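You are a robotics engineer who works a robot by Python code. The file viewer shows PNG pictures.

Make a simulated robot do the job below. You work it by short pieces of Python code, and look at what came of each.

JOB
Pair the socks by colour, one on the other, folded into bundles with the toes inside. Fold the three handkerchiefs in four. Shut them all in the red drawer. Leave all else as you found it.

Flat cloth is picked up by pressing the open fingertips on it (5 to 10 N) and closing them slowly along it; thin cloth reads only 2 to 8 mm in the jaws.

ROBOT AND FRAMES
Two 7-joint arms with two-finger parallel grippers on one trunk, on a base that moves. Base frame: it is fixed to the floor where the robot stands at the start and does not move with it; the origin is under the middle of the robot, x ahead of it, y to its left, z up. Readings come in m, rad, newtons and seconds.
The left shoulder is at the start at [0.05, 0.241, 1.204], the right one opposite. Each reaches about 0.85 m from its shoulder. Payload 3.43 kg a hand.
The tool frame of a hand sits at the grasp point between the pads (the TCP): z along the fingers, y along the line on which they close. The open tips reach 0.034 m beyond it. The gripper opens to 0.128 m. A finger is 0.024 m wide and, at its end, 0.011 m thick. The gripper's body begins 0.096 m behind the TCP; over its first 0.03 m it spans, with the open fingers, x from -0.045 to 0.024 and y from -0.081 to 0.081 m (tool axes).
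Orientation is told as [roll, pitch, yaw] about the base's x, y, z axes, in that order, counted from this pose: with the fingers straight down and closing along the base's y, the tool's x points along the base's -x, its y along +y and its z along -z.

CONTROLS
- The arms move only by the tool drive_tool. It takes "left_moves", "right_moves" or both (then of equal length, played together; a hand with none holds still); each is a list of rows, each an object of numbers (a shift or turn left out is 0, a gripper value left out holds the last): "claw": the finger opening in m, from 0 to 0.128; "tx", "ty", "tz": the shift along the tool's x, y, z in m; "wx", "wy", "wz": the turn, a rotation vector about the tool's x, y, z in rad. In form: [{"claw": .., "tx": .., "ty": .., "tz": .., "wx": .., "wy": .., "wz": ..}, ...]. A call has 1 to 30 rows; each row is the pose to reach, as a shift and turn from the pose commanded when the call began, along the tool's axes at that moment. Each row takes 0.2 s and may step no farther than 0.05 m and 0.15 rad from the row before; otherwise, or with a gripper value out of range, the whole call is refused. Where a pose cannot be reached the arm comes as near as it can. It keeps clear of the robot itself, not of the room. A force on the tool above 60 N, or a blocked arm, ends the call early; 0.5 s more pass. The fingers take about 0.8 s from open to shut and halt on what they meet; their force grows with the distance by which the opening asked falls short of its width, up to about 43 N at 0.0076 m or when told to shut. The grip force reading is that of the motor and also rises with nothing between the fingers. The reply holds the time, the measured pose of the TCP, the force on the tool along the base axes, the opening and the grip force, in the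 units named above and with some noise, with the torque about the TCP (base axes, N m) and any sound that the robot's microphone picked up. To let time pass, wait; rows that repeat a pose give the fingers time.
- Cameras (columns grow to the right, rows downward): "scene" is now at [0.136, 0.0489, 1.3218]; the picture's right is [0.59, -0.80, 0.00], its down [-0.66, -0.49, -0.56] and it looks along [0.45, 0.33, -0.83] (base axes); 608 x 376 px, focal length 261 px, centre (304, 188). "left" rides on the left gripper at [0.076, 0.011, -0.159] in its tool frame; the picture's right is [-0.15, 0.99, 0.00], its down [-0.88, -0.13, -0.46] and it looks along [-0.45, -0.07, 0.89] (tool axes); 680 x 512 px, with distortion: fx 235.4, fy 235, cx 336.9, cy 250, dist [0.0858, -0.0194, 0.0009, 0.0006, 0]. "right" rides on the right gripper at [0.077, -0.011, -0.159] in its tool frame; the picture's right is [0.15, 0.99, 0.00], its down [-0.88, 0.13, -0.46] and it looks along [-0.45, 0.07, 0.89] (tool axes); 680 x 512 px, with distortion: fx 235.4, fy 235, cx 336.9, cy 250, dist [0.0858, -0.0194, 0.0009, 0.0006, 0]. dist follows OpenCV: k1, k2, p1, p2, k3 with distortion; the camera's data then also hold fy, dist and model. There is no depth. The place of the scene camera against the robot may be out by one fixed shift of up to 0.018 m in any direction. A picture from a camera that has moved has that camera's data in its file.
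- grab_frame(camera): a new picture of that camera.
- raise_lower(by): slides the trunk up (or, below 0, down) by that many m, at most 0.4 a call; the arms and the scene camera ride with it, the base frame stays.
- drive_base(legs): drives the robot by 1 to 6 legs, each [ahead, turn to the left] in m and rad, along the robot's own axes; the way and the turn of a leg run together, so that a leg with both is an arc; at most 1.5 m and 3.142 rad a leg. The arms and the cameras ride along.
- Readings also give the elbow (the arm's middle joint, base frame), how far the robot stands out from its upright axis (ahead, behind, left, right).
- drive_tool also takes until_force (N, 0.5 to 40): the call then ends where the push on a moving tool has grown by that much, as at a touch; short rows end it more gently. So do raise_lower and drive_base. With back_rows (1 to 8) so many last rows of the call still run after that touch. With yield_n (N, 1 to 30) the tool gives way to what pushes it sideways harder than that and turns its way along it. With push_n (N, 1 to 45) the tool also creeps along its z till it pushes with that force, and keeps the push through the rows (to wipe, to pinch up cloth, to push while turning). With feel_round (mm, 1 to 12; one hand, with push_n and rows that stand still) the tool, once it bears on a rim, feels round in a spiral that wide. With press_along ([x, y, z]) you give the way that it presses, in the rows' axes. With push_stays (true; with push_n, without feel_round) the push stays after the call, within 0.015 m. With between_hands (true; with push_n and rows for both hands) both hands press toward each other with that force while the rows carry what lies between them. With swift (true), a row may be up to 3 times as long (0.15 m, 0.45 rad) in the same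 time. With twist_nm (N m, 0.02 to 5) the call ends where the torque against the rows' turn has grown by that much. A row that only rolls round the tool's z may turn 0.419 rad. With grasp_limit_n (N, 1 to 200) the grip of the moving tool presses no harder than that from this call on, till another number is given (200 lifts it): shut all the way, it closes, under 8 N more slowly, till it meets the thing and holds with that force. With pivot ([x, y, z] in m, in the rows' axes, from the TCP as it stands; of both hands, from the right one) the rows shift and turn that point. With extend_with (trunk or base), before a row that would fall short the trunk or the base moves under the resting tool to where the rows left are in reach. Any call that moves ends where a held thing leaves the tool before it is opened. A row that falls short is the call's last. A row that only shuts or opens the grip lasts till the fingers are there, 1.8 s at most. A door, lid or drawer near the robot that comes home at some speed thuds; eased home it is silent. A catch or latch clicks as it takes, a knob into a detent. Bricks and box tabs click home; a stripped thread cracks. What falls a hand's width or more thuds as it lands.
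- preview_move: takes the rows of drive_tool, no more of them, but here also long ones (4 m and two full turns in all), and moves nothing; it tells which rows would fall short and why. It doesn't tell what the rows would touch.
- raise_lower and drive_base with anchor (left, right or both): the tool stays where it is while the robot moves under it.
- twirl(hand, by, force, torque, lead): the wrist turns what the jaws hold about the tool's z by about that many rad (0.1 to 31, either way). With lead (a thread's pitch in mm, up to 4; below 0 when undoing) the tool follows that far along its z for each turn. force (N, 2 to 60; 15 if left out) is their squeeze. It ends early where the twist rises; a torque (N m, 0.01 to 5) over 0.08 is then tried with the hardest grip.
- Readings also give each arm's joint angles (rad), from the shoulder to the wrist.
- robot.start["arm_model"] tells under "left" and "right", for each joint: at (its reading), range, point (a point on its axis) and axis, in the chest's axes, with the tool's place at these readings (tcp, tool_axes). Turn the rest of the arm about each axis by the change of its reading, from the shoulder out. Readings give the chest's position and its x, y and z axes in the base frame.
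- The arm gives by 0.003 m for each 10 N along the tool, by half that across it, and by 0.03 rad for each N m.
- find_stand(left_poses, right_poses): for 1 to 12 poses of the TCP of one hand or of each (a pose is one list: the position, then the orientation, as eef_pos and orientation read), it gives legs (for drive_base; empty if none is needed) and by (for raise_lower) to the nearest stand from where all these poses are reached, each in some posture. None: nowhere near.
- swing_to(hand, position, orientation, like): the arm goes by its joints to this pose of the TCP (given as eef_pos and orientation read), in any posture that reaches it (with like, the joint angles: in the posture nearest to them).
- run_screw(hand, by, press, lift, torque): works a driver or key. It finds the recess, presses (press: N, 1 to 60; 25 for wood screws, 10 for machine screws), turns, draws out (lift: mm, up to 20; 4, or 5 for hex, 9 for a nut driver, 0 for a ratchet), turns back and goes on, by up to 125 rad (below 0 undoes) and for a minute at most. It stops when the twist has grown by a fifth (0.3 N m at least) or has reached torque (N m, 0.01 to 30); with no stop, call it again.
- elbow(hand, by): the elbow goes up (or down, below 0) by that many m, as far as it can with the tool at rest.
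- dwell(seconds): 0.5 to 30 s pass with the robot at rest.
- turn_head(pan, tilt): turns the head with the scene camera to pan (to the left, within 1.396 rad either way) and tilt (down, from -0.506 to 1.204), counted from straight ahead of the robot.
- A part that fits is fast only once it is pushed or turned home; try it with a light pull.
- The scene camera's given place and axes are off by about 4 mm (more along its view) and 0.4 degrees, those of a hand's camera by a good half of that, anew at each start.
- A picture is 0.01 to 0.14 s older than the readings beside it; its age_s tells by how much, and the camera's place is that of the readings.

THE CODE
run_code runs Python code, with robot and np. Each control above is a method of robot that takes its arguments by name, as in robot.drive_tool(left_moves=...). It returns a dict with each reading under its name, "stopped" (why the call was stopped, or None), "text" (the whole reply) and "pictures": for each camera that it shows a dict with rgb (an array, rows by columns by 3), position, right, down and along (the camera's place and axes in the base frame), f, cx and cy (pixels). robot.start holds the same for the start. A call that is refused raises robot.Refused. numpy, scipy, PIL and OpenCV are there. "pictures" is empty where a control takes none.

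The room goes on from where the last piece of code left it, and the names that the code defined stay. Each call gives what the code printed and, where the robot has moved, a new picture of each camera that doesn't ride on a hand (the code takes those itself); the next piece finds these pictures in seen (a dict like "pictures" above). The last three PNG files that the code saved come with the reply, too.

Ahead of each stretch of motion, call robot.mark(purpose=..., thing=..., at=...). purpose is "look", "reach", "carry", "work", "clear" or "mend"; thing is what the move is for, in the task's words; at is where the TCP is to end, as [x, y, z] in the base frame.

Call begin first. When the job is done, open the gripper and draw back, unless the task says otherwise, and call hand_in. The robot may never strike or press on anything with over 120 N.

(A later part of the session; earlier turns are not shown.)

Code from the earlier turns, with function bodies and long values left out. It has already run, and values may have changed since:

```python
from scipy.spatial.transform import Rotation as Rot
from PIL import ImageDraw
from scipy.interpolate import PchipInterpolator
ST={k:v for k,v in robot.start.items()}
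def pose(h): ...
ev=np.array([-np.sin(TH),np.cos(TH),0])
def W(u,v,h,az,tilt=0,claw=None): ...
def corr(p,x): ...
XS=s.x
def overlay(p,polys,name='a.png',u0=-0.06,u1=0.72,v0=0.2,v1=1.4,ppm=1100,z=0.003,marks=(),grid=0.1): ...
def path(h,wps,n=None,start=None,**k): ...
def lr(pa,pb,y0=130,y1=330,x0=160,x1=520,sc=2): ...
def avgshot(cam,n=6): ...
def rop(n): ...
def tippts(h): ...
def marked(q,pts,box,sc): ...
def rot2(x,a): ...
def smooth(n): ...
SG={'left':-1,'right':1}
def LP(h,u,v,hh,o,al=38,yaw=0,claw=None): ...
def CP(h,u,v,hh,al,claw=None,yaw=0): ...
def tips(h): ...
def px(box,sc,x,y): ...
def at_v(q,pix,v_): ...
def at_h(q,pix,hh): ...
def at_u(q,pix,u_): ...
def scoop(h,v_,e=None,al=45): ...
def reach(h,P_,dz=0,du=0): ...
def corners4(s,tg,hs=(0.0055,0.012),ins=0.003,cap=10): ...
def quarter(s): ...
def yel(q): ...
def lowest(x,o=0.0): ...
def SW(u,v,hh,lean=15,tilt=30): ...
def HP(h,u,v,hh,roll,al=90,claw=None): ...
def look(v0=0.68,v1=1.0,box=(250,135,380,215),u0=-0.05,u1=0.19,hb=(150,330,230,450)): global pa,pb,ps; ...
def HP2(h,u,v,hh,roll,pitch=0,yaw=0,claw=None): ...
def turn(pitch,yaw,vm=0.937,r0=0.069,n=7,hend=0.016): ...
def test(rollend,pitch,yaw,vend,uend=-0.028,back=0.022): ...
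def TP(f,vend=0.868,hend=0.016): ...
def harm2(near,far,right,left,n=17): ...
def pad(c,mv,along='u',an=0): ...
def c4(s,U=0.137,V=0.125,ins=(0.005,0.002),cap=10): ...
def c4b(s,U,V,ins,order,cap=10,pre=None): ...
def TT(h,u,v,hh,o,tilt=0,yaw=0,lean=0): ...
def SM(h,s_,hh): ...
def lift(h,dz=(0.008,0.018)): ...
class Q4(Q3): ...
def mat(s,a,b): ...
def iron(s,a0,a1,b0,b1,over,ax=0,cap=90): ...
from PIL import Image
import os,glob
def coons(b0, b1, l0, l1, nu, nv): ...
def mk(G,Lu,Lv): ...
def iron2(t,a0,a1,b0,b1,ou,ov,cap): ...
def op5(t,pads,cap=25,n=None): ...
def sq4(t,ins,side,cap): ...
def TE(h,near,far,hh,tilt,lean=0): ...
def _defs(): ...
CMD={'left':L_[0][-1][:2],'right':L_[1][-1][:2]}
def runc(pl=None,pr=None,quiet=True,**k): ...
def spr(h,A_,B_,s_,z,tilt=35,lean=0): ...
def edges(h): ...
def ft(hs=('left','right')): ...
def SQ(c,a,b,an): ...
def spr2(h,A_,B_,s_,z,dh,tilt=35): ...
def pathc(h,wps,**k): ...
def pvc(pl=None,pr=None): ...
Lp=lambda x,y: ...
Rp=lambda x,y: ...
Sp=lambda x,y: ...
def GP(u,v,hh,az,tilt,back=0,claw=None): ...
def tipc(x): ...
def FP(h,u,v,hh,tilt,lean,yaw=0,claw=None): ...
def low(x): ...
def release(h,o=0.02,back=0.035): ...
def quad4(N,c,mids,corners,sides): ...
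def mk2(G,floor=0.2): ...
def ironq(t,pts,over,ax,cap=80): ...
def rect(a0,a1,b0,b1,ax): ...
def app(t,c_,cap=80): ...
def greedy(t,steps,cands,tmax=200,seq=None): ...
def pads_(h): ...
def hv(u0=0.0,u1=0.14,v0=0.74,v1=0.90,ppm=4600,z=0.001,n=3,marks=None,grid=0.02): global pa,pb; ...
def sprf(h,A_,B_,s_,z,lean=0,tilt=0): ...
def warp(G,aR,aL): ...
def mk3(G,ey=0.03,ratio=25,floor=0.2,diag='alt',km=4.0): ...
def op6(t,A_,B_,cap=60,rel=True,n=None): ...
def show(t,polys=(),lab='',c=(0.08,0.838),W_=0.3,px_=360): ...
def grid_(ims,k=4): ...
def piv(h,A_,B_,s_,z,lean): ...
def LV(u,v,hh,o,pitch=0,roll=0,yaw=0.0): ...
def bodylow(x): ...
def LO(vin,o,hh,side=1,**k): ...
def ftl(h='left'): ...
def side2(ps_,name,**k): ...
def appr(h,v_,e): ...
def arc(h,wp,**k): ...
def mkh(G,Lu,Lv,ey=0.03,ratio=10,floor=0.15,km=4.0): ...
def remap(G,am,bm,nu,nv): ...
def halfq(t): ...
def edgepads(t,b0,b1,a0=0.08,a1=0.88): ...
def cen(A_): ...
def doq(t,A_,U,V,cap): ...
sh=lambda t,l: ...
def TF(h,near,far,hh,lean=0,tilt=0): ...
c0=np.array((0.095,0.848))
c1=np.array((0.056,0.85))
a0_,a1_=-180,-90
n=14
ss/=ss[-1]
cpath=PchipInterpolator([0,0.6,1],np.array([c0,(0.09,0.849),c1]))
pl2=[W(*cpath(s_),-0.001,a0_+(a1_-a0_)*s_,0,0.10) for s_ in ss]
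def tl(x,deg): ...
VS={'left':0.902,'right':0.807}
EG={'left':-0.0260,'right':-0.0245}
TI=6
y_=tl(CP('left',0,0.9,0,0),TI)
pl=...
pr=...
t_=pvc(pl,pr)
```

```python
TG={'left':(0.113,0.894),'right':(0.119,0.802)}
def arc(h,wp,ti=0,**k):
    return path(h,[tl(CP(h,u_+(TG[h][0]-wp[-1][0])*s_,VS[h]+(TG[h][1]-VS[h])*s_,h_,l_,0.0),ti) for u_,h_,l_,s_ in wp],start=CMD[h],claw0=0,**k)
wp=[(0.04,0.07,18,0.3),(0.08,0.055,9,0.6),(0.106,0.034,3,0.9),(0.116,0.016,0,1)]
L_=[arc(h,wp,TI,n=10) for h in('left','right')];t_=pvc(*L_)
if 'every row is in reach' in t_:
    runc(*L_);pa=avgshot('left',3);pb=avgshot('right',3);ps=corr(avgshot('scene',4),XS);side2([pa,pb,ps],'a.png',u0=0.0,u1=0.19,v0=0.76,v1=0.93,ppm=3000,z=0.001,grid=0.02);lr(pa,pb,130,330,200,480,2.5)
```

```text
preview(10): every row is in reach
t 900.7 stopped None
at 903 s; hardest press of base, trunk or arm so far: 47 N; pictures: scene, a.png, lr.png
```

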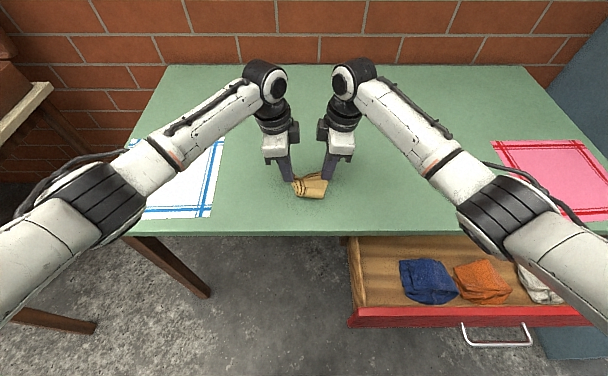

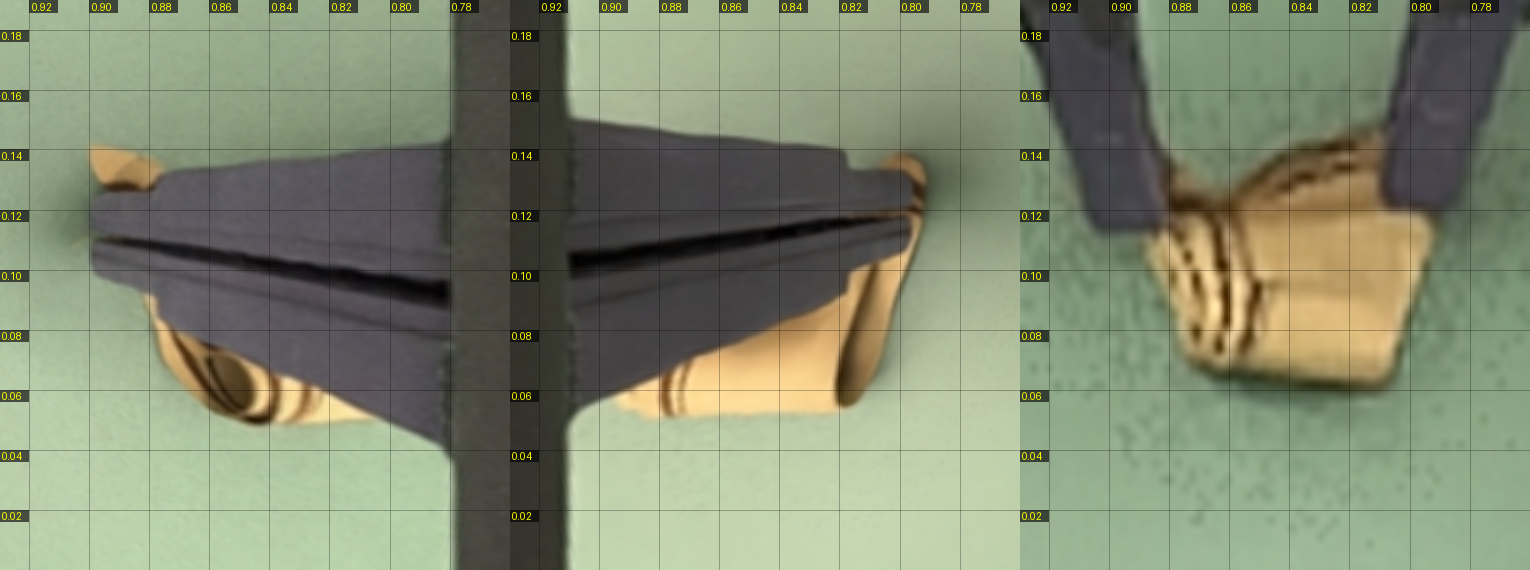

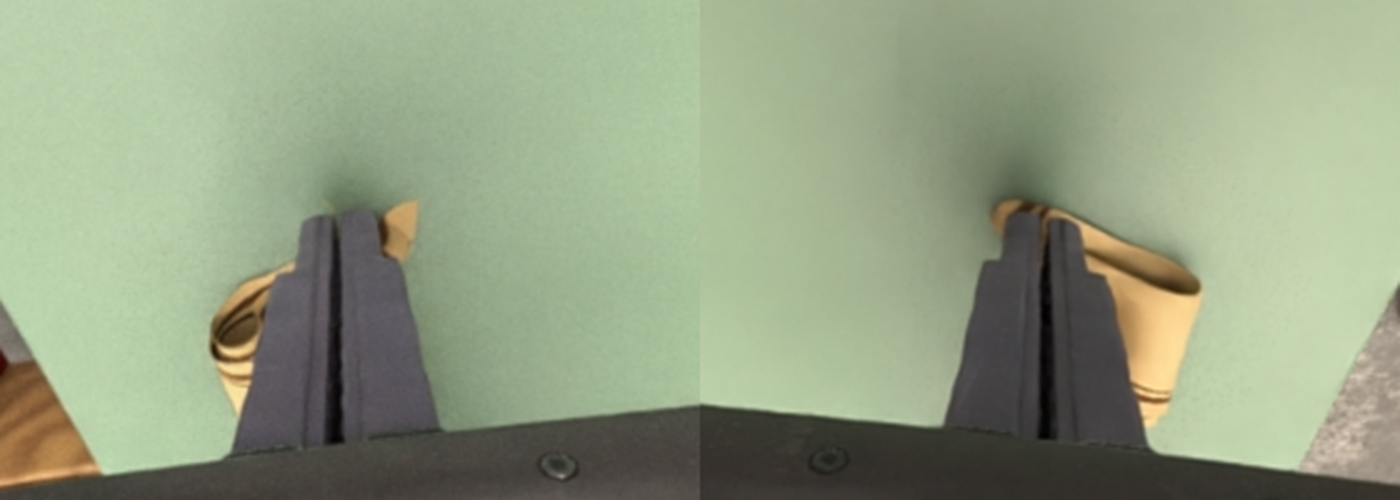

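```python
TG={'left':(0.115,0.893),'right':(0.121,0.803)};L_=[]
for h in('left','right'):
    u_,v_=TG[h];x=[CP(h,u_-0.001,v_,0.011,0,0.0),CP(h,u_,v_,0.007,0,0.0),CP(h,u_+0.004,v_,0.0065,0,0.010),CP(h,u_+0.011,v_,0.007,0,0.024),CP(h,u_+0.017,v_,0.007,0,0.036),CP(h,u_+0.017,v_,0.013,0,0.038),CP(h,u_+0.017,v_,0.02,0,0.038)]
    L_.append([tl(y,TI) for y in x])
runc(*L_);pa=avgshot('left',3);pb=avgshot('right',3);ps=corr(avgshot('scene',4),XS);side2([pa,pb,ps],'a.png',u0=0.02,u1=0.18,v0=0.77,v1=0.92,ppm=3400,z=0.001,grid=0.02);lr(pa,pb,130,330,200,480,2.5)
```

```text
t 905.5 stopped None
at 906 s; hardest press of base, trunk or arm so far: 47 N; pictures: scene, a.png, lr.png
```

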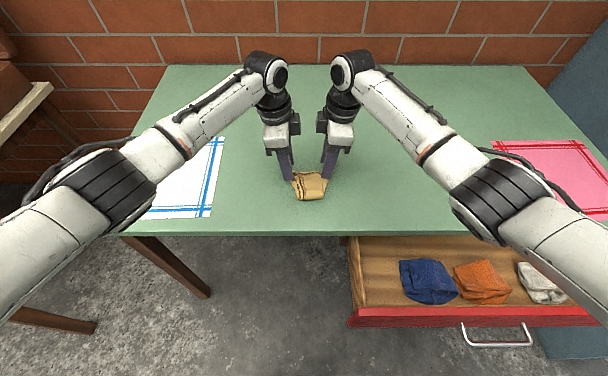

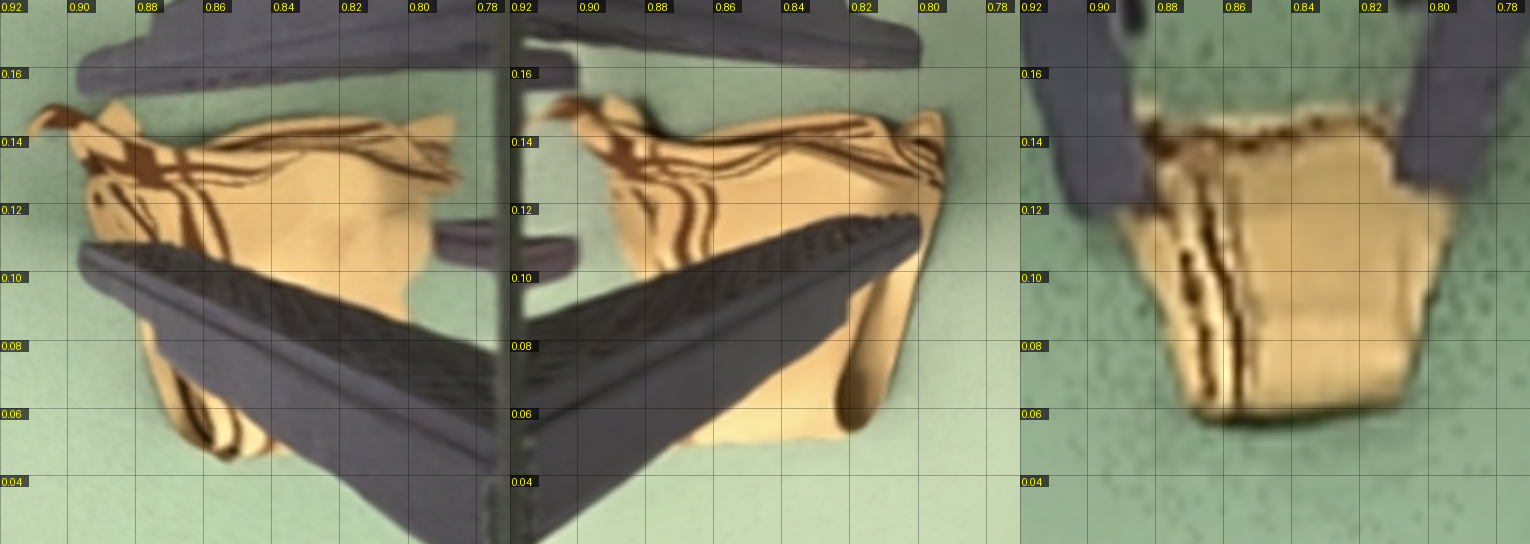

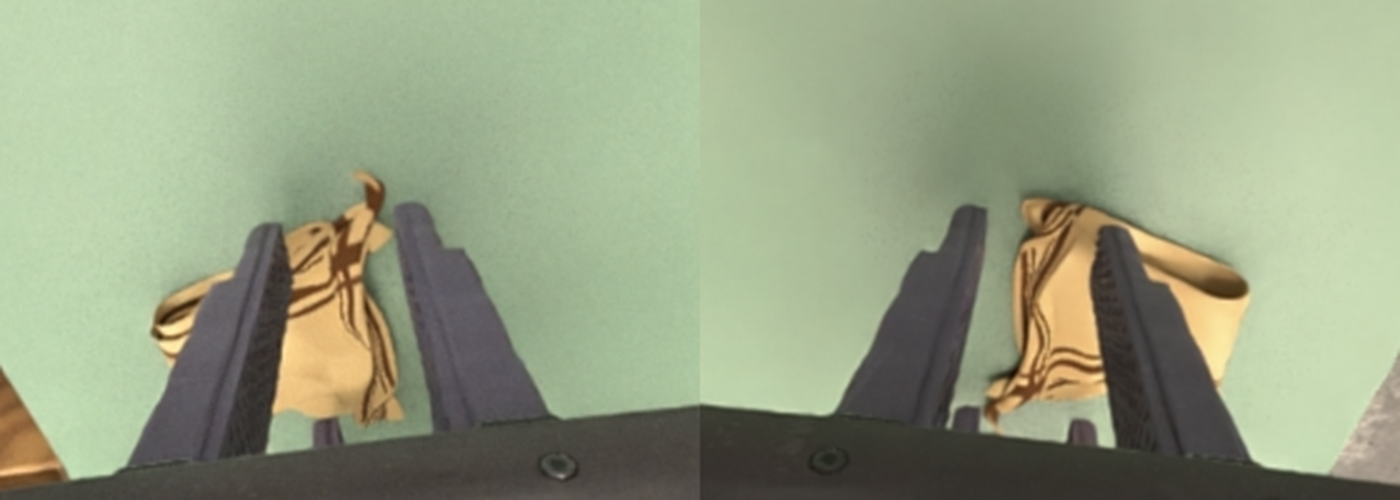

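```python
P0={'left':[(0.058,0.863),(0.131,0.882)],'right':[(0.058,0.819),(0.132,0.803)]};TI=33
L_=[path(h,[TE(h,np.add(P0[h][0],(0.02,0.012*-SG[h])),np.add(P0[h][1],(0.012,0.006*-SG[h])),0.034,18),TE(h,*P0[h],0.026,TI)],start=CMD[h],n=8) for h in('left','right')]
t_=pvc(*L_)
def hv2(u0,u1,v0,v1,ppm,marks,z=0.003,n=3):
    global pa,pb,ps
    pa=avgshot('left',n);pb=avgshot('right',n);ps=corr(avgshot('scene',n+2),XS);o=[]
    for p_ in(pa,pb,ps):
        overlay(p_,[],'t.png',u0,u1,v0,v1,ppm,z,grid=0.02);im=Image.open('t.png').convert('RGB');d=ImageDraw.Draw(im)
        for e in marks: x,y=(v1-e[1])*ppm,(u1-e[0])*ppm;d.line([x,y-0.0055*ppm,x,y+0.0055*ppm],fill=(255,0,0),width=2)
        o.append(np.array(im))
    os.remove('t.png');Image.fromarray(np.hstack(o)).save('ab.png')
if 'every row is in reach' in t_:
    robot.mark(purpose='mend',thing='yellow handkerchief: square up the folded packet',at=[float(x) for x in TE('left',*P0['left'],0,TI)[0]])
    runc(*L_);hv2(0.025,0.165,0.775,0.915,3700,P0['left']+P0['right'],z=0.005)
```

```text
preview(8): every row is in reach
t 908.5 stopped None
at 910 s; hardest press of base, trunk or arm so far: 47 N; pictures: scene, ab.png
```

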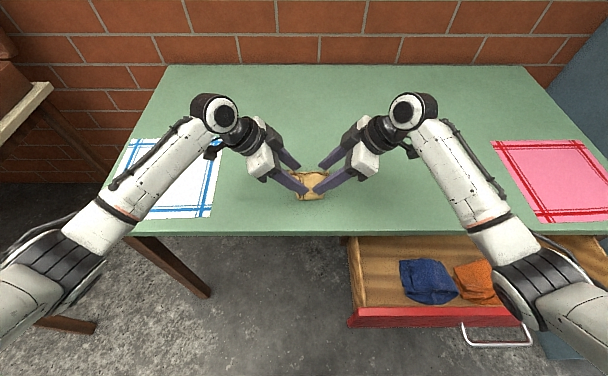

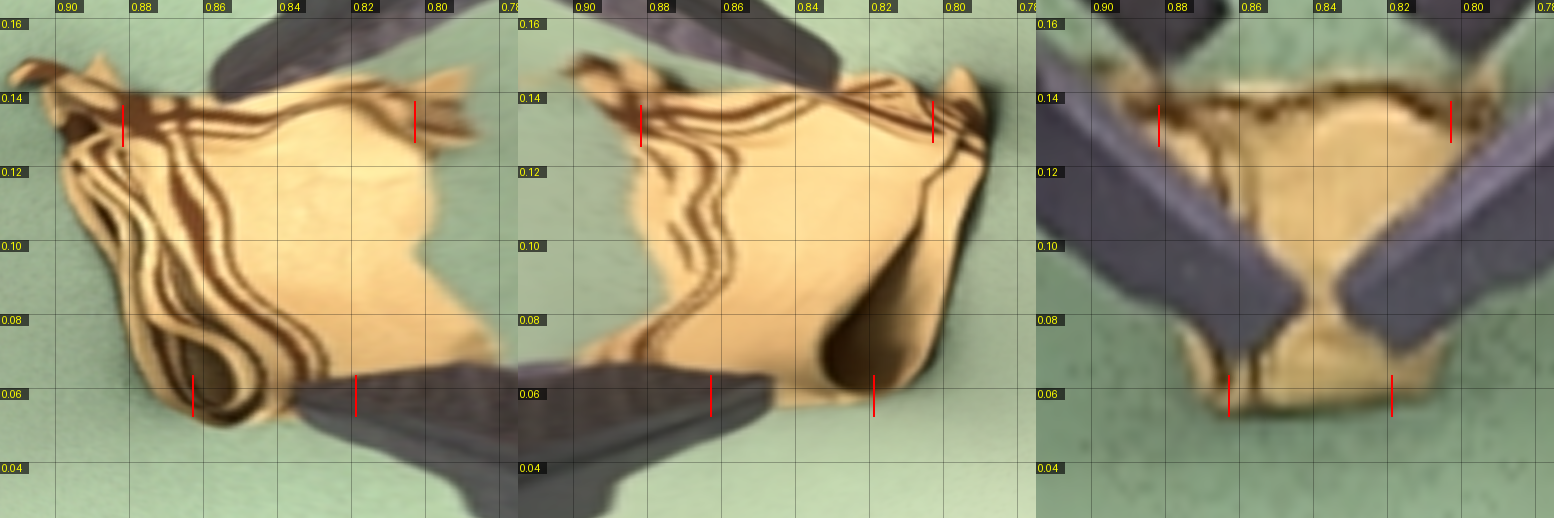

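```python
Pq=P0;P0={'left':[(0.058,0.8585),(0.131,0.880)],'right':[(0.058,0.816),(0.131,0.803)]}
P1={'left':[(0.046,0.888),(0.143,0.893)],'right':[(0.046,0.790),(0.143,0.787)]};TI=38
def spr3(h,A_,B_,s_,z,lean,tilt):
    a,b=np.array(A_[h]),np.array(B_[h]);return TE(h,*(a+(b-a)*s_),z,tilt,lean)
HH={'left':-0.015,'right':-0.013};LE={'left':-1.0,'right':-1.2};L_=[]
for h in('left','right'):
    x=[spr3(h,Pq,P0,s_,z,LE[h]*s_,33+5*s_) for s_,z in((0.6,0.024),(1,0.02),(1,0.014),(1,0.008),(1,0.003),(1,-0.003),(1,-0.009),(1,HH[h]))]
    x+=[spr3(h,P0,P1,s_,HH[h],LE[h],TI) for s_ in(0.04,0.13,0.24,0.35,0.46,0.55)];L_.append(x)
t_=pvc(*L_)
if 'every row is in reach' in t_:
    runc(*L_);ft();hv2(0.025,0.165,0.77,0.92,3500,[],z=0.002)
```

```text
preview(14): every row is in reach
t 913.3 stopped None
left Fuvz [-1.7 -7.8 21.8] M(near+) -0.45 of 0.95 lean -0.09 h 1.42 [[0.053, 0.868], [0.139, 0.88]] o 0.076
right Fuvz [-1.   7.7 21.5] M(near+) -0.11 of 0.94 lean 0.09 h 0.30 [[0.052, 0.807], [0.139, 0.8]] o 0.076
at 914 s; hardest press of base, trunk or arm so far: 47 N; pictures: scene, ab.png
```

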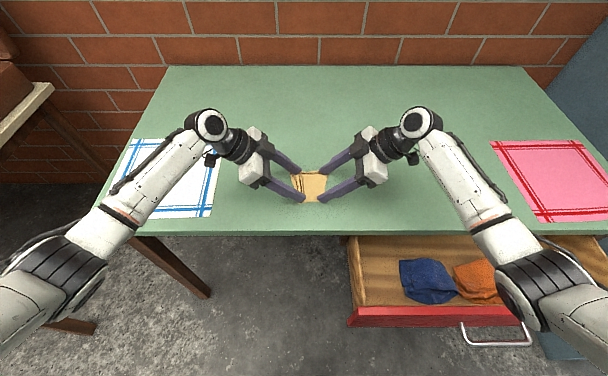

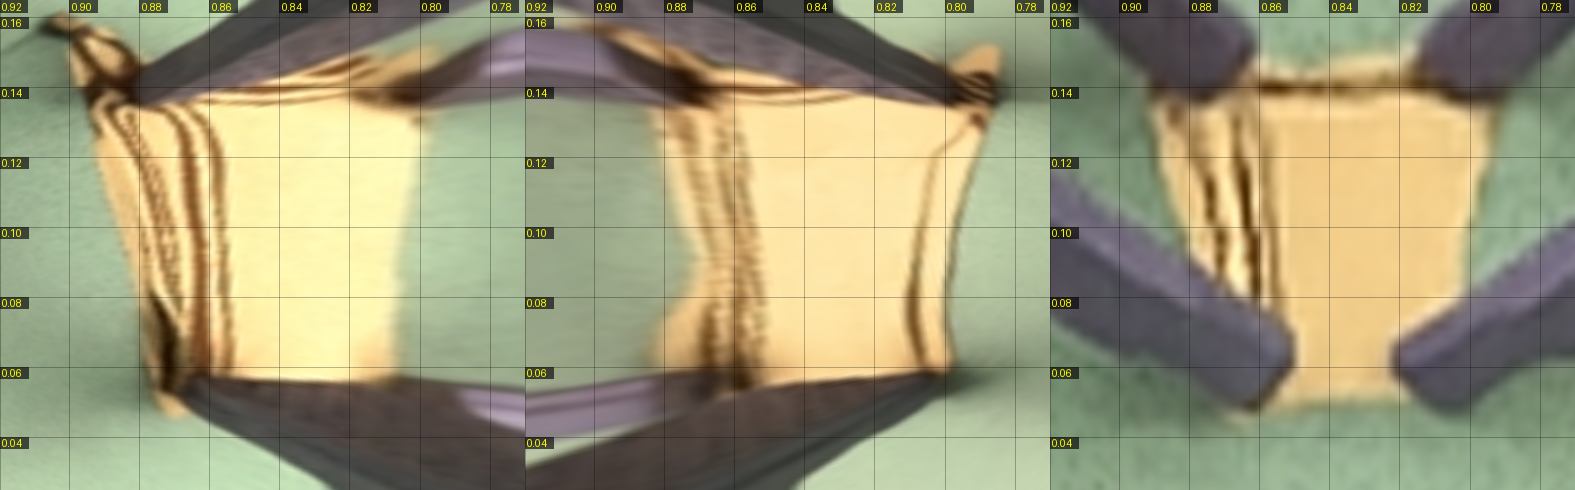

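```python
Pk={h:[tuple(x) for x in (np.array(P0[h])+(np.array(P1[h])-np.array(P0[h]))*0.55)] for h in P0}
P1={'left':[(0.047,0.887),(0.142,0.892)],'right':[(0.047,0.790),(0.142,0.789)]}
HH={'left':-0.018,'right':-0.016};LE={'left':-0.3,'right':-0.7}
L_=[[spr3(h,Pk,P1,s_,HH[h],LE[h],TI) for s_ in(0,0.1,0.32,0.56,0.8,1)] for h in('left','right')]
runc(*L_);ft();hv2(0.025,0.165,0.77,0.92,3500,[],z=0.002)
```

```text
t 916.0 stopped None
left Fuvz [  3.1 -11.6  26.5] M(near+) 0.22 of 1.26 lean 0.13 h 1.42 [[0.05, 0.876], [0.144, 0.882]] o 0.0839
right Fuvz [ 0.9 10.8 25.5] M(near+) 0.19 of 1.21 lean 0.09 h 0.20 [[0.049, 0.798], [0.144, 0.797]] o 0.0839
at 918 s; hardest press of base, trunk or arm so far: 47 N; pictures: scene, ab.png
```

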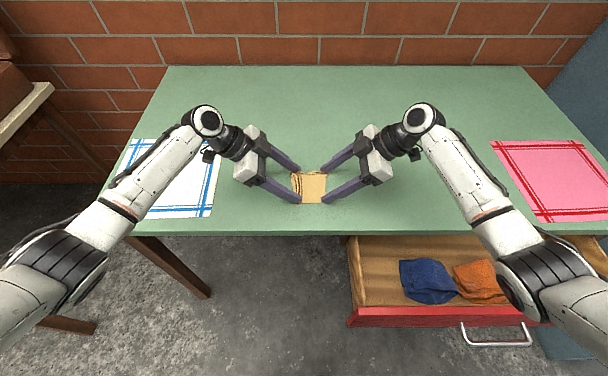

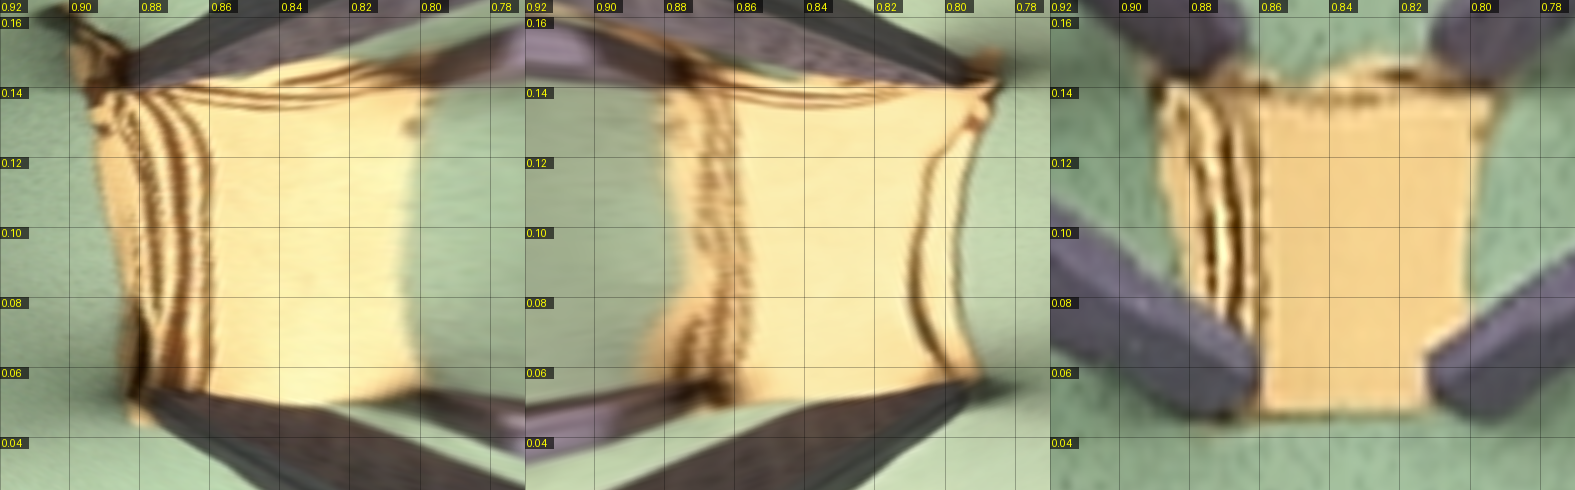

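```python
Pk=P1;P1={'left':[(0.046,0.894),(0.143,0.900)],'right':[(0.046,0.783),(0.143,0.782)]}
HH={'left':-0.020,'right':-0.018};LE={'left':-0.2,'right':-0.6}
L_=[[spr3(h,Pk,P1,s_,HH[h],LE[h],TI) for s_ in(0.12,0.4,0.7,1)] for h in('left','right')]
runc(*L_);ft();hv2(0.025,0.165,0.77,0.92,3500,[],z=0.002)
```

```text
t 921.1 stopped None
left Fuvz [  1.3 -15.5  30. ] M(near+) 0.32 of 1.43 lean 0.09 h 1.36 [[0.049, 0.881], [0.144, 0.886]] o 0.0842
right Fuvz [ 2.  11.4 28.1] M(near+) 0.38 of 1.36 lean 0.00 h 0.09 [[0.048, 0.793], [0.145, 0.791]] o 0.086
at 923 s; hardest press of base, trunk or arm so far: 47 N; pictures: scene, ab.png
```

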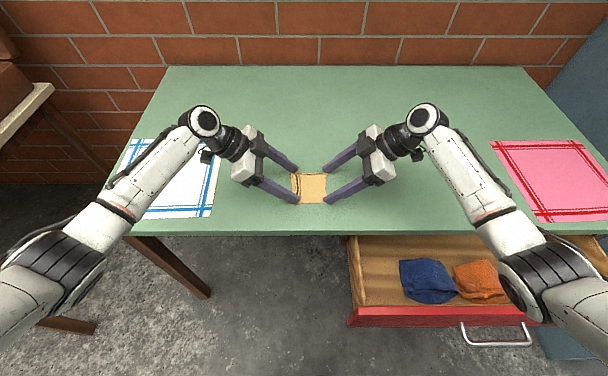

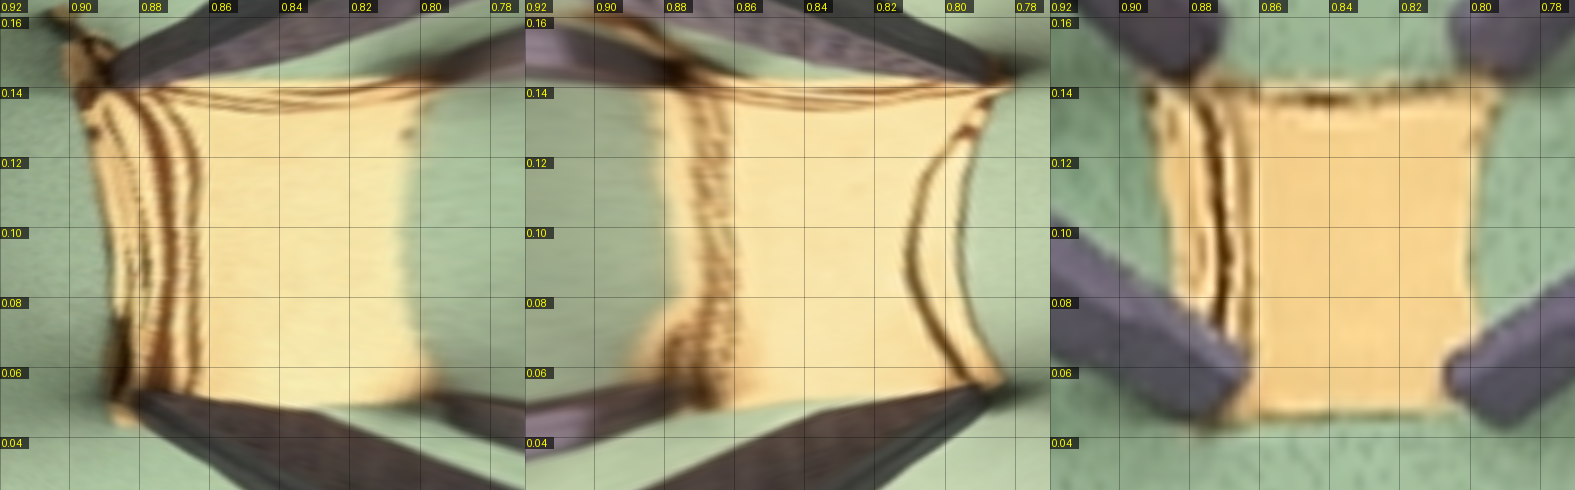

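```python
Pr={'left':[(0.050,0.878),(0.142,0.883)],'right':[(0.050,0.796),(0.142,0.794)]}
Ph={'left':[(0.035,0.905),(0.165,0.905)],'right':[(0.035,0.78),(0.165,0.78)]};L_=[]
for h in('left','right'):
    x=[spr3(h,P1,Pr,s_,z,LE[h]*k_,TI) for s_,z,k_ in((0.25,-0.016,1),(0.55,-0.011,0.7),(0.85,-0.005,0.3),(1,0.0,0),(1,0.008,0),(1,0.018,0))]
    x+=path(h,[TF(h,*Ph[h],0.035)],start=x[-1][:2],n=8,claw0=x[-1][2]);L_.append(x)
runc(*L_);hv2(0.025,0.175,0.77,0.92,3500,[],z=0.003,n=4)
```

```text
t 929.4 stopped None
at 930 s; hardest press of base, trunk or arm so far: 47 N; pictures: scene, ab.png
```

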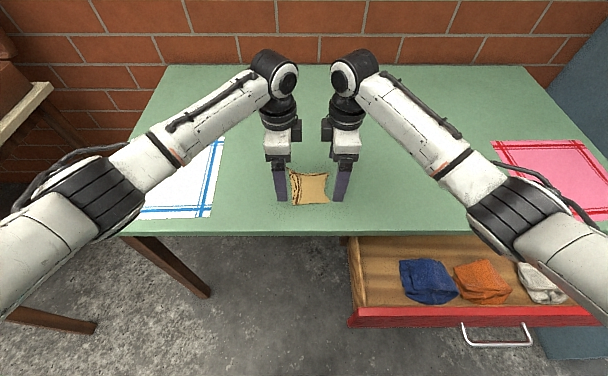

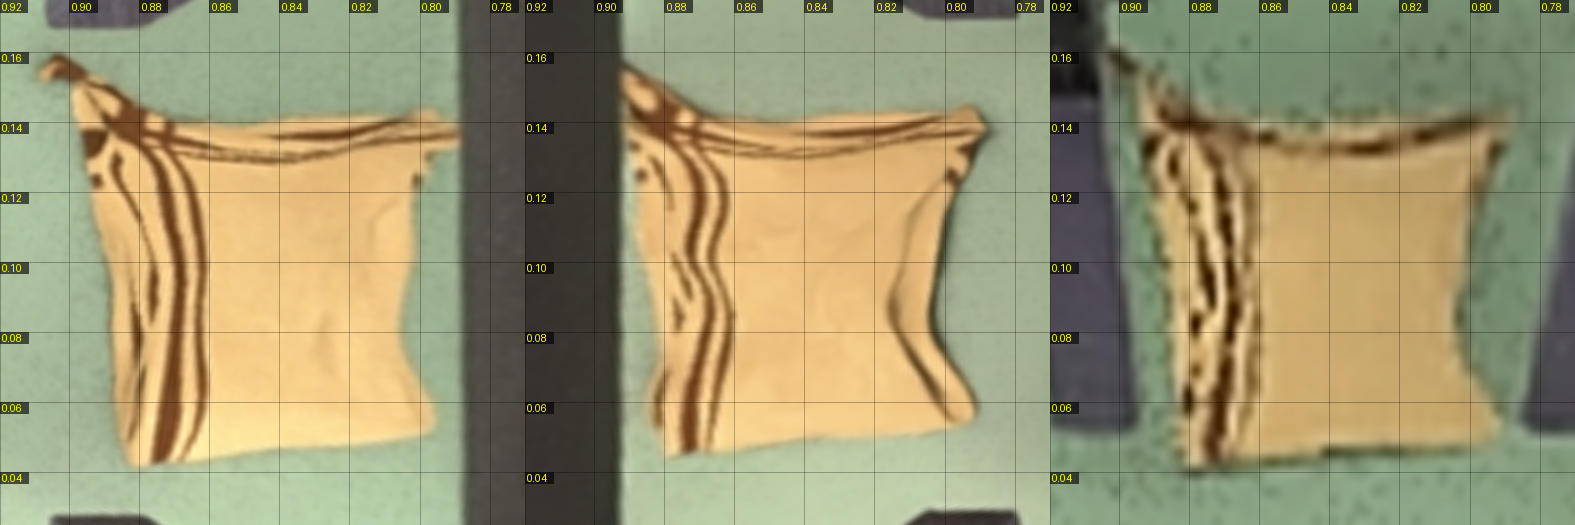

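```python
P0={'left':[(0.0495,0.885),(0.143,0.892)],'right':[(0.0565,0.794),(0.138,0.793)]}
P1={'left':[(0.041,0.904),(0.148,0.905)],'right':[(0.044,0.777),(0.148,0.777)]}
HH={'left':-0.016,'right':-0.015};LE={'left':-0.5,'right':-0.9};L_=[]
for h in('left','right'):
    x=path(h,[sprf(h,P0,P1,0,0.012,LE[h])],start=CMD[h],n=5)+[sprf(h,P0,P1,0,z,LE[h]) for z in(0.007,0.002,-0.004,-0.010,HH[h])]
    x+=[sprf(h,P0,P1,s_,HH[h],LE[h],-1.6*min(1,s_*2.5)) for s_ in(0.06,0.18,0.32,0.46,0.58,0.65)];L_.append(x)
t_=pvc(*L_)
if 'every row is in reach' in t_:
    runc(*L_);ft();hv2(0.025,0.175,0.77,0.92,3500,[],z=0.002,n=3);print([round(np.degrees(pose(h)[1][2,0]),2) for h in('left','right')])
```

```text
preview(16): every row is in reach
t 933.8 stopped None
left Fuvz [ 2.1 -9.2 28.2] M(near+) 0.19 of 1.42 lean 0.00 h 1.58 [[0.046, 0.899], [0.147, 0.903]] o 0.0896
right Fuvz [ 3.4  7.7 25. ] M(near+) 0.57 of 1.19 lean 0.00 h 0.92 [[0.051, 0.78], [0.146, 0.78]] o 0.0842
[np.float64(-0.11), np.float64(0.11)]
at 936 s; hardest press of base, trunk or arm so far: 47 N; pictures: scene, ab.png
```

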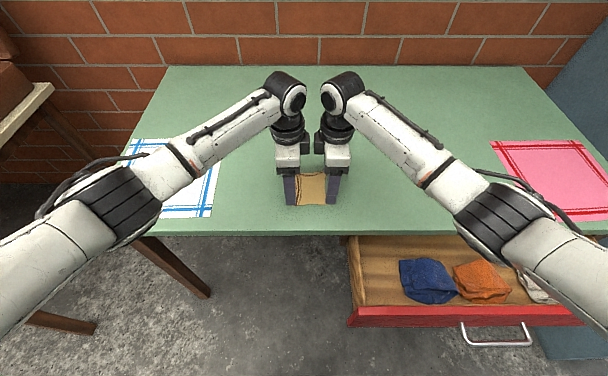

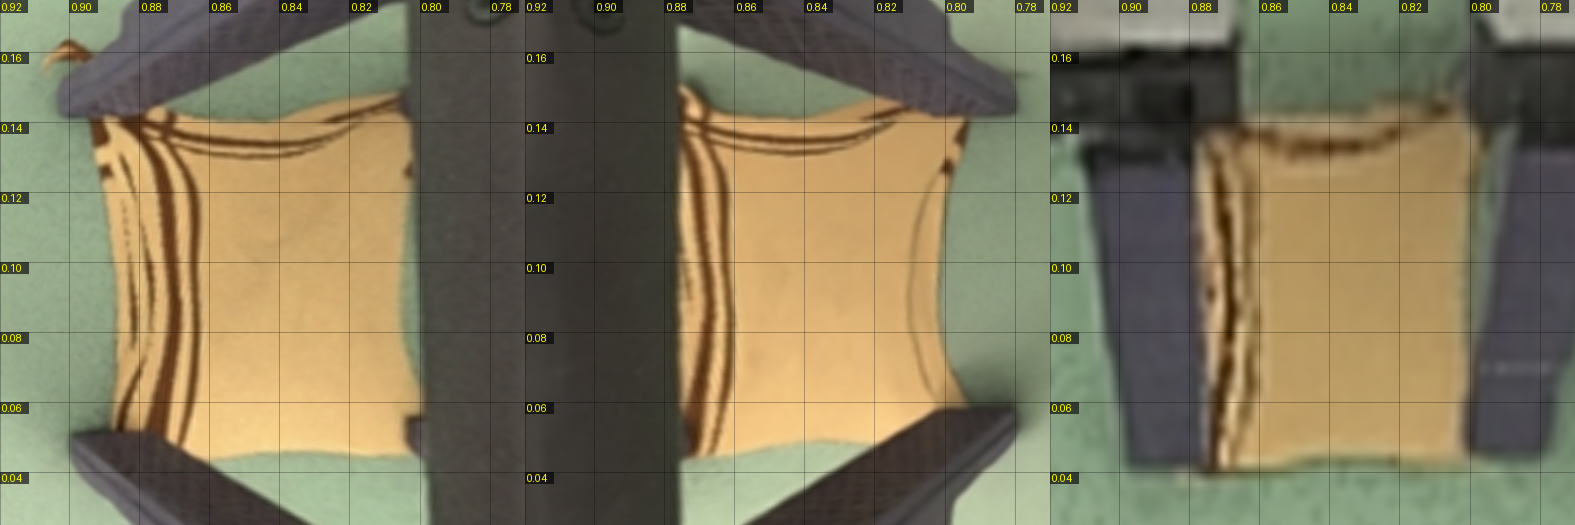

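```python
Pk={h:[tuple(x) for x in (np.array(P0[h])+(np.array(P1[h])-np.array(P0[h]))*0.65)] for h in P0}
P1={'left':[(0.041,0.911),(0.148,0.912)],'right':[(0.044,0.770),(0.148,0.770)]}
HH={'left':-0.018,'right':-0.017}
L_=[[sprf(h,Pk,P1,s_,HH[h],LE[h],-1.6-0.9*s_) for s_ in(0.12,0.34,0.58,0.82,1)] for h in('left','right')]
runc(*L_);ft();hv2(0.025,0.175,0.77,0.92,3500,[],z=0.002,n=3);print([round(np.degrees(pose(h)[1][2,0]),2) for h in('left','right')],pads_('left'),pads_('right'))
```

```text
t 937.8 stopped None
left Fuvz [  2.2 -17.4  29.9] M(near+) 0.29 of 1.58 lean 0.11 h 1.38 [[0.043, 0.908], [0.149, 0.909]] o 0.095
right Fuvz [ 3.4 12.7 25.3] M(near+) 0.59 of 1.31 lean 0.11 h 0.60 [[0.046, 0.77], [0.15, 0.771]] o 0.0929
[np.float64(-0.11), np.float64(0.0)] [[0.043 0.896 0.001]
 [0.149 0.897 0.002]] [[0.046 0.782 0.   ]
 [0.15  0.783 0.001]]
at 938 s; hardest press of base, trunk or arm so far: 47 N; pictures: scene, ab.png
```

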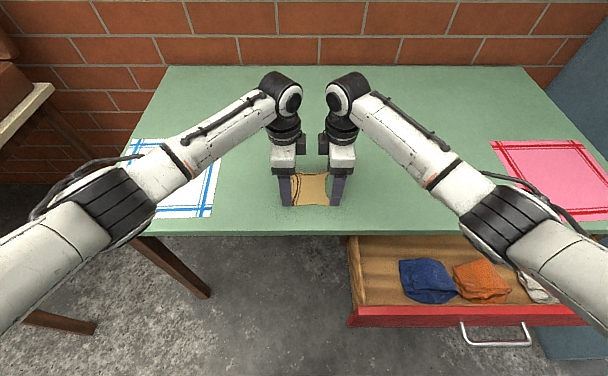

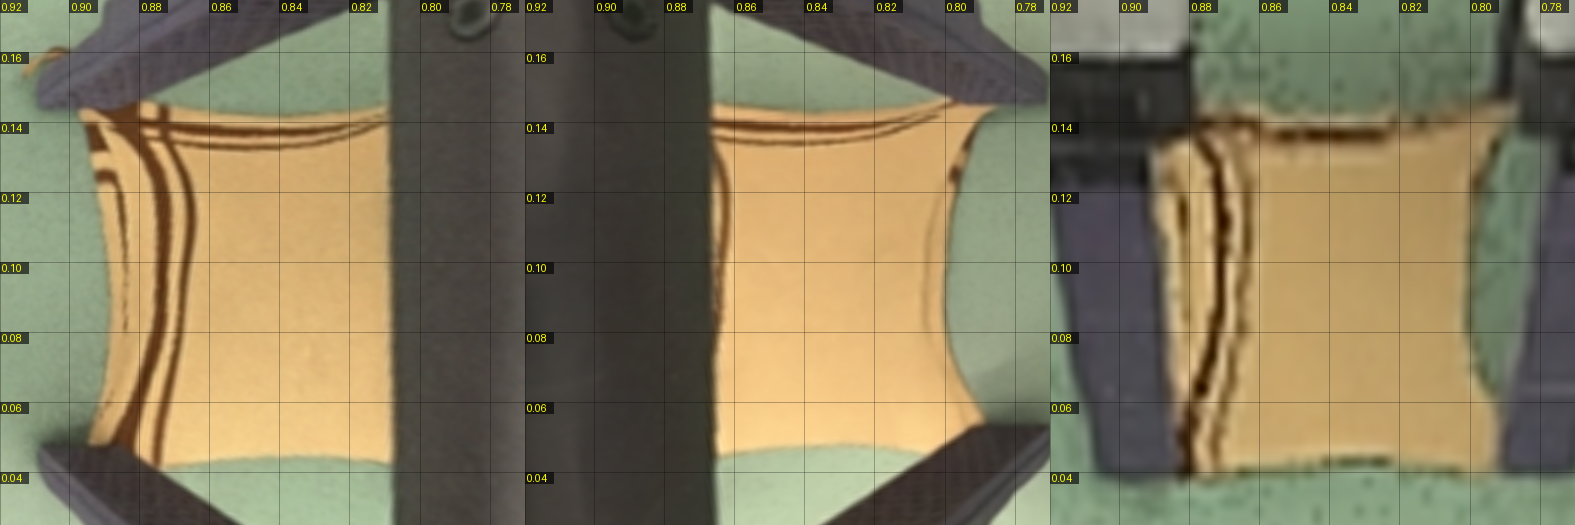

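```python
Pk=P1;P1={'left':[(0.037,0.916),(0.152,0.917)],'right':[(0.040,0.765),(0.152,0.765)]}
HH={'left':-0.020,'right':-0.020}
L_=[[sprf(h,Pk,P1,s_,HH[h],LE[h],-2.5-0.4*s_) for s_ in(0.15,0.45,0.75,1)] for h in('left','right')]
runc(*L_);ft();hv2(0.025,0.175,0.77,0.92,3500,[],z=0.002,n=3);print(pads_('left'),pads_('right'))
```

```text
t 938.9 stopped None
left Fuvz [  1.7 -13.9  31.6] M(near+) 0.33 of 1.81 lean 0.11 h 1.51 [[0.038, 0.915], [0.152, 0.915]] o 0.1033
right Fuvz [ 3.7 12.4 30.5] M(near+) 1.46 of 1.70 lean -0.57 h 0.01 [[0.042, 0.765], [0.153, 0.765]] o 0.1008
[[0.038 0.903 0.001]
 [0.152 0.903 0.002]] [[ 0.042  0.777  0.   ]
 [ 0.153  0.777 -0.001]]
at 939 s; hardest press of base, trunk or arm so far: 47 N; pictures: scene, ab.png
```

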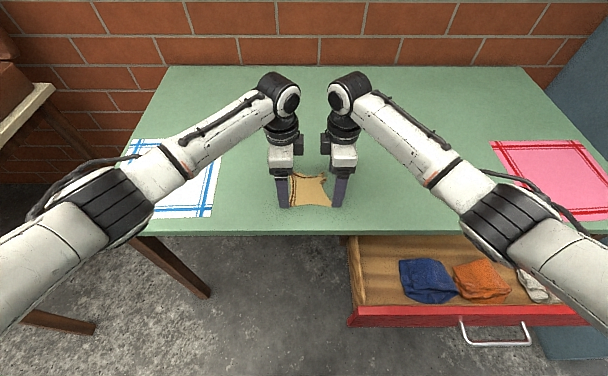

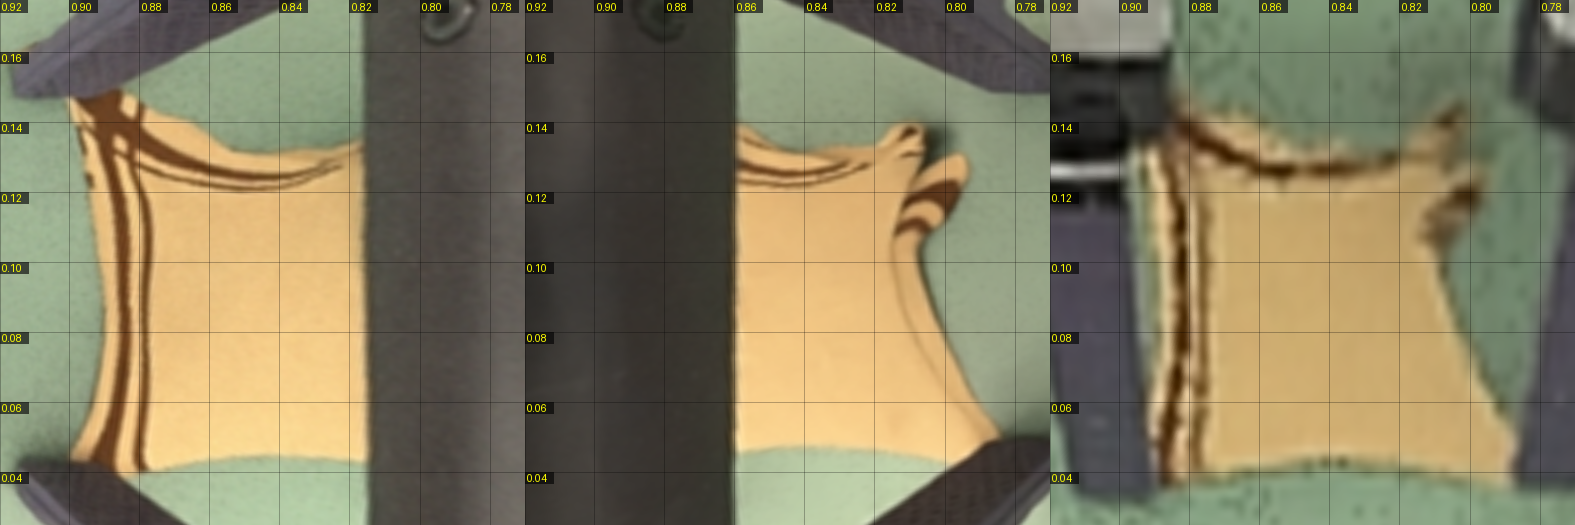

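```python
Pm={h:[tuple(x[:2]) for x in pads_(h)] for h in P0}
Pa={'left':[(0.039,0.903),(0.151,0.903)],'right':[(0.042,0.778),(0.126,0.806)]}
pl=[sprf('left',P1,Pa,s_,z,-0.4,t_) for s_,z,t_ in((0.5,-0.015,-1.5),(0.8,-0.010,-0.7),(0.85,-0.009,-0.5))];pl+=[pl[-1]]*7
pr=[sprf('right',P1,Pm,s_,z,l_,t_) for s_,z,l_,t_ in((0.45,-0.014,0,-1.5),(0.8,-0.008,1,-0.5))]
pr+=[piv('right',Pm,Pa,s_,z,l_) for s_,z,l_ in((0,-0.006,4),(0,-0.006,8),(0.15,-0.006,10),(0.42,-0.006,10.5),(0.7,-0.006,11),(0.93,-0.006,11),(1,-0.006,10),(1,-0.006,9))]
t_=pvc(pl,pr)
if 'every row is in reach' in t_:
    runc(pl,pr);ft();hv2(0.025,0.175,0.77,0.92,3500,[Pa['right'][1]],z=0.003,n=3)
```

```text
preview(10): every row is in reach
t 941.2 stopped None
left Fuvz [-0.9 -2.2 18.4] M(near+) -0.17 of 1.02 lean 0.12 h 1.36 [[0.04, 0.915], [0.151, 0.915]] o 0.1004
right Fuvz [ 5.8  2.8 12.1] M(near+) 1.13 of 0.53 lean 9.60 h 7.59 [[0.047, 0.768], [0.131, 0.796]] o 0.0785
at 941 s; hardest press of base, trunk or arm so far: 47 N; pictures: scene, ab.png
```

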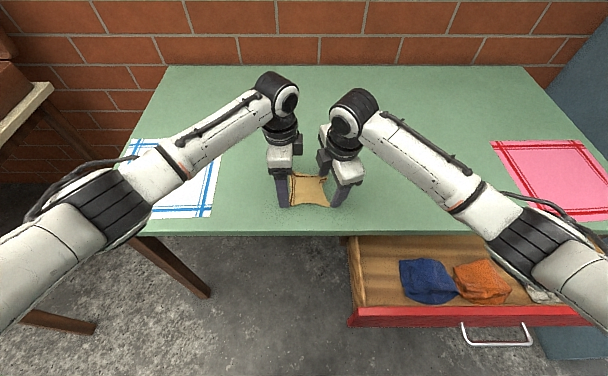

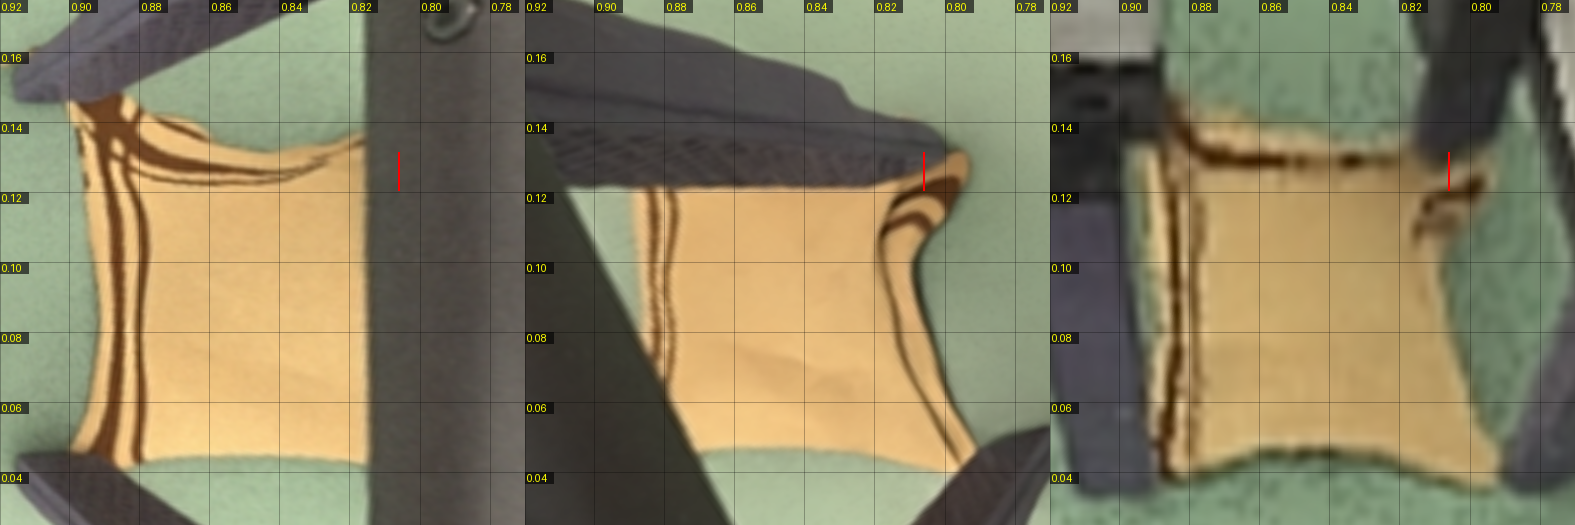

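```python
Pb={'left':Pa['left'],'right':[(0.0435,0.796),(0.124,0.808)]}
Pc={'left':[(0.039,0.905),(0.151,0.905)],'right':[(0.039,0.772),(0.140,0.774)]}
pr=[piv('right',Pa,Pb,s_,z,l_) for s_,z,l_ in((0,0.0,8),(0,0.006,6),(0.5,0.009,4),(1,0.009,2),(1,0.007,0))]+[sprf('right',Pa,Pb,1,z,-1.0) for z in(0.002,-0.004,-0.010,-0.015)]
pr+=[sprf('right',Pb,Pc,s_,-0.016,-1.1,-2.2*min(1,s_*3)) for s_ in(0.08,0.22,0.38,0.54,0.7,0.85,0.95)]
pl=[sprf('left',Pa,Pc,0,-0.009,-0.4,-0.3)]*8+[sprf('left',Pa,Pc,s_,-0.013,-0.4,-0.5) for s_ in np.linspace(0,1,8)]
t_=pvc(pl,pr)
if 'every row is in reach' in t_:
    runc(pl,pr);ft();hv2(0.025,0.175,0.77,0.92,3500,[],z=0.002,n=3);print(pads_('left'),pads_('right'))
```

```text
preview(16): every row is in reach
t 944.9 stopped None
left Fuvz [ 0.3 -3.1 24.3] M(near+) 0.10 of 1.35 lean 0.11 h 1.19 [[0.04, 0.913], [0.152, 0.913]] o 0.1001
right Fuvz [ 1.3  7.3 23.7] M(near+) 0.55 of 1.18 lean -0.11 h 0.56 [[0.041, 0.77], [0.141, 0.774]] o 0.0889
[[0.04  0.901 0.001]
 [0.151 0.901 0.001]] [[0.041 0.782 0.001]
 [0.14  0.786 0.   ]]
at 945 s; hardest press of base, trunk or arm so far: 47 N; pictures: scene, ab.png
```

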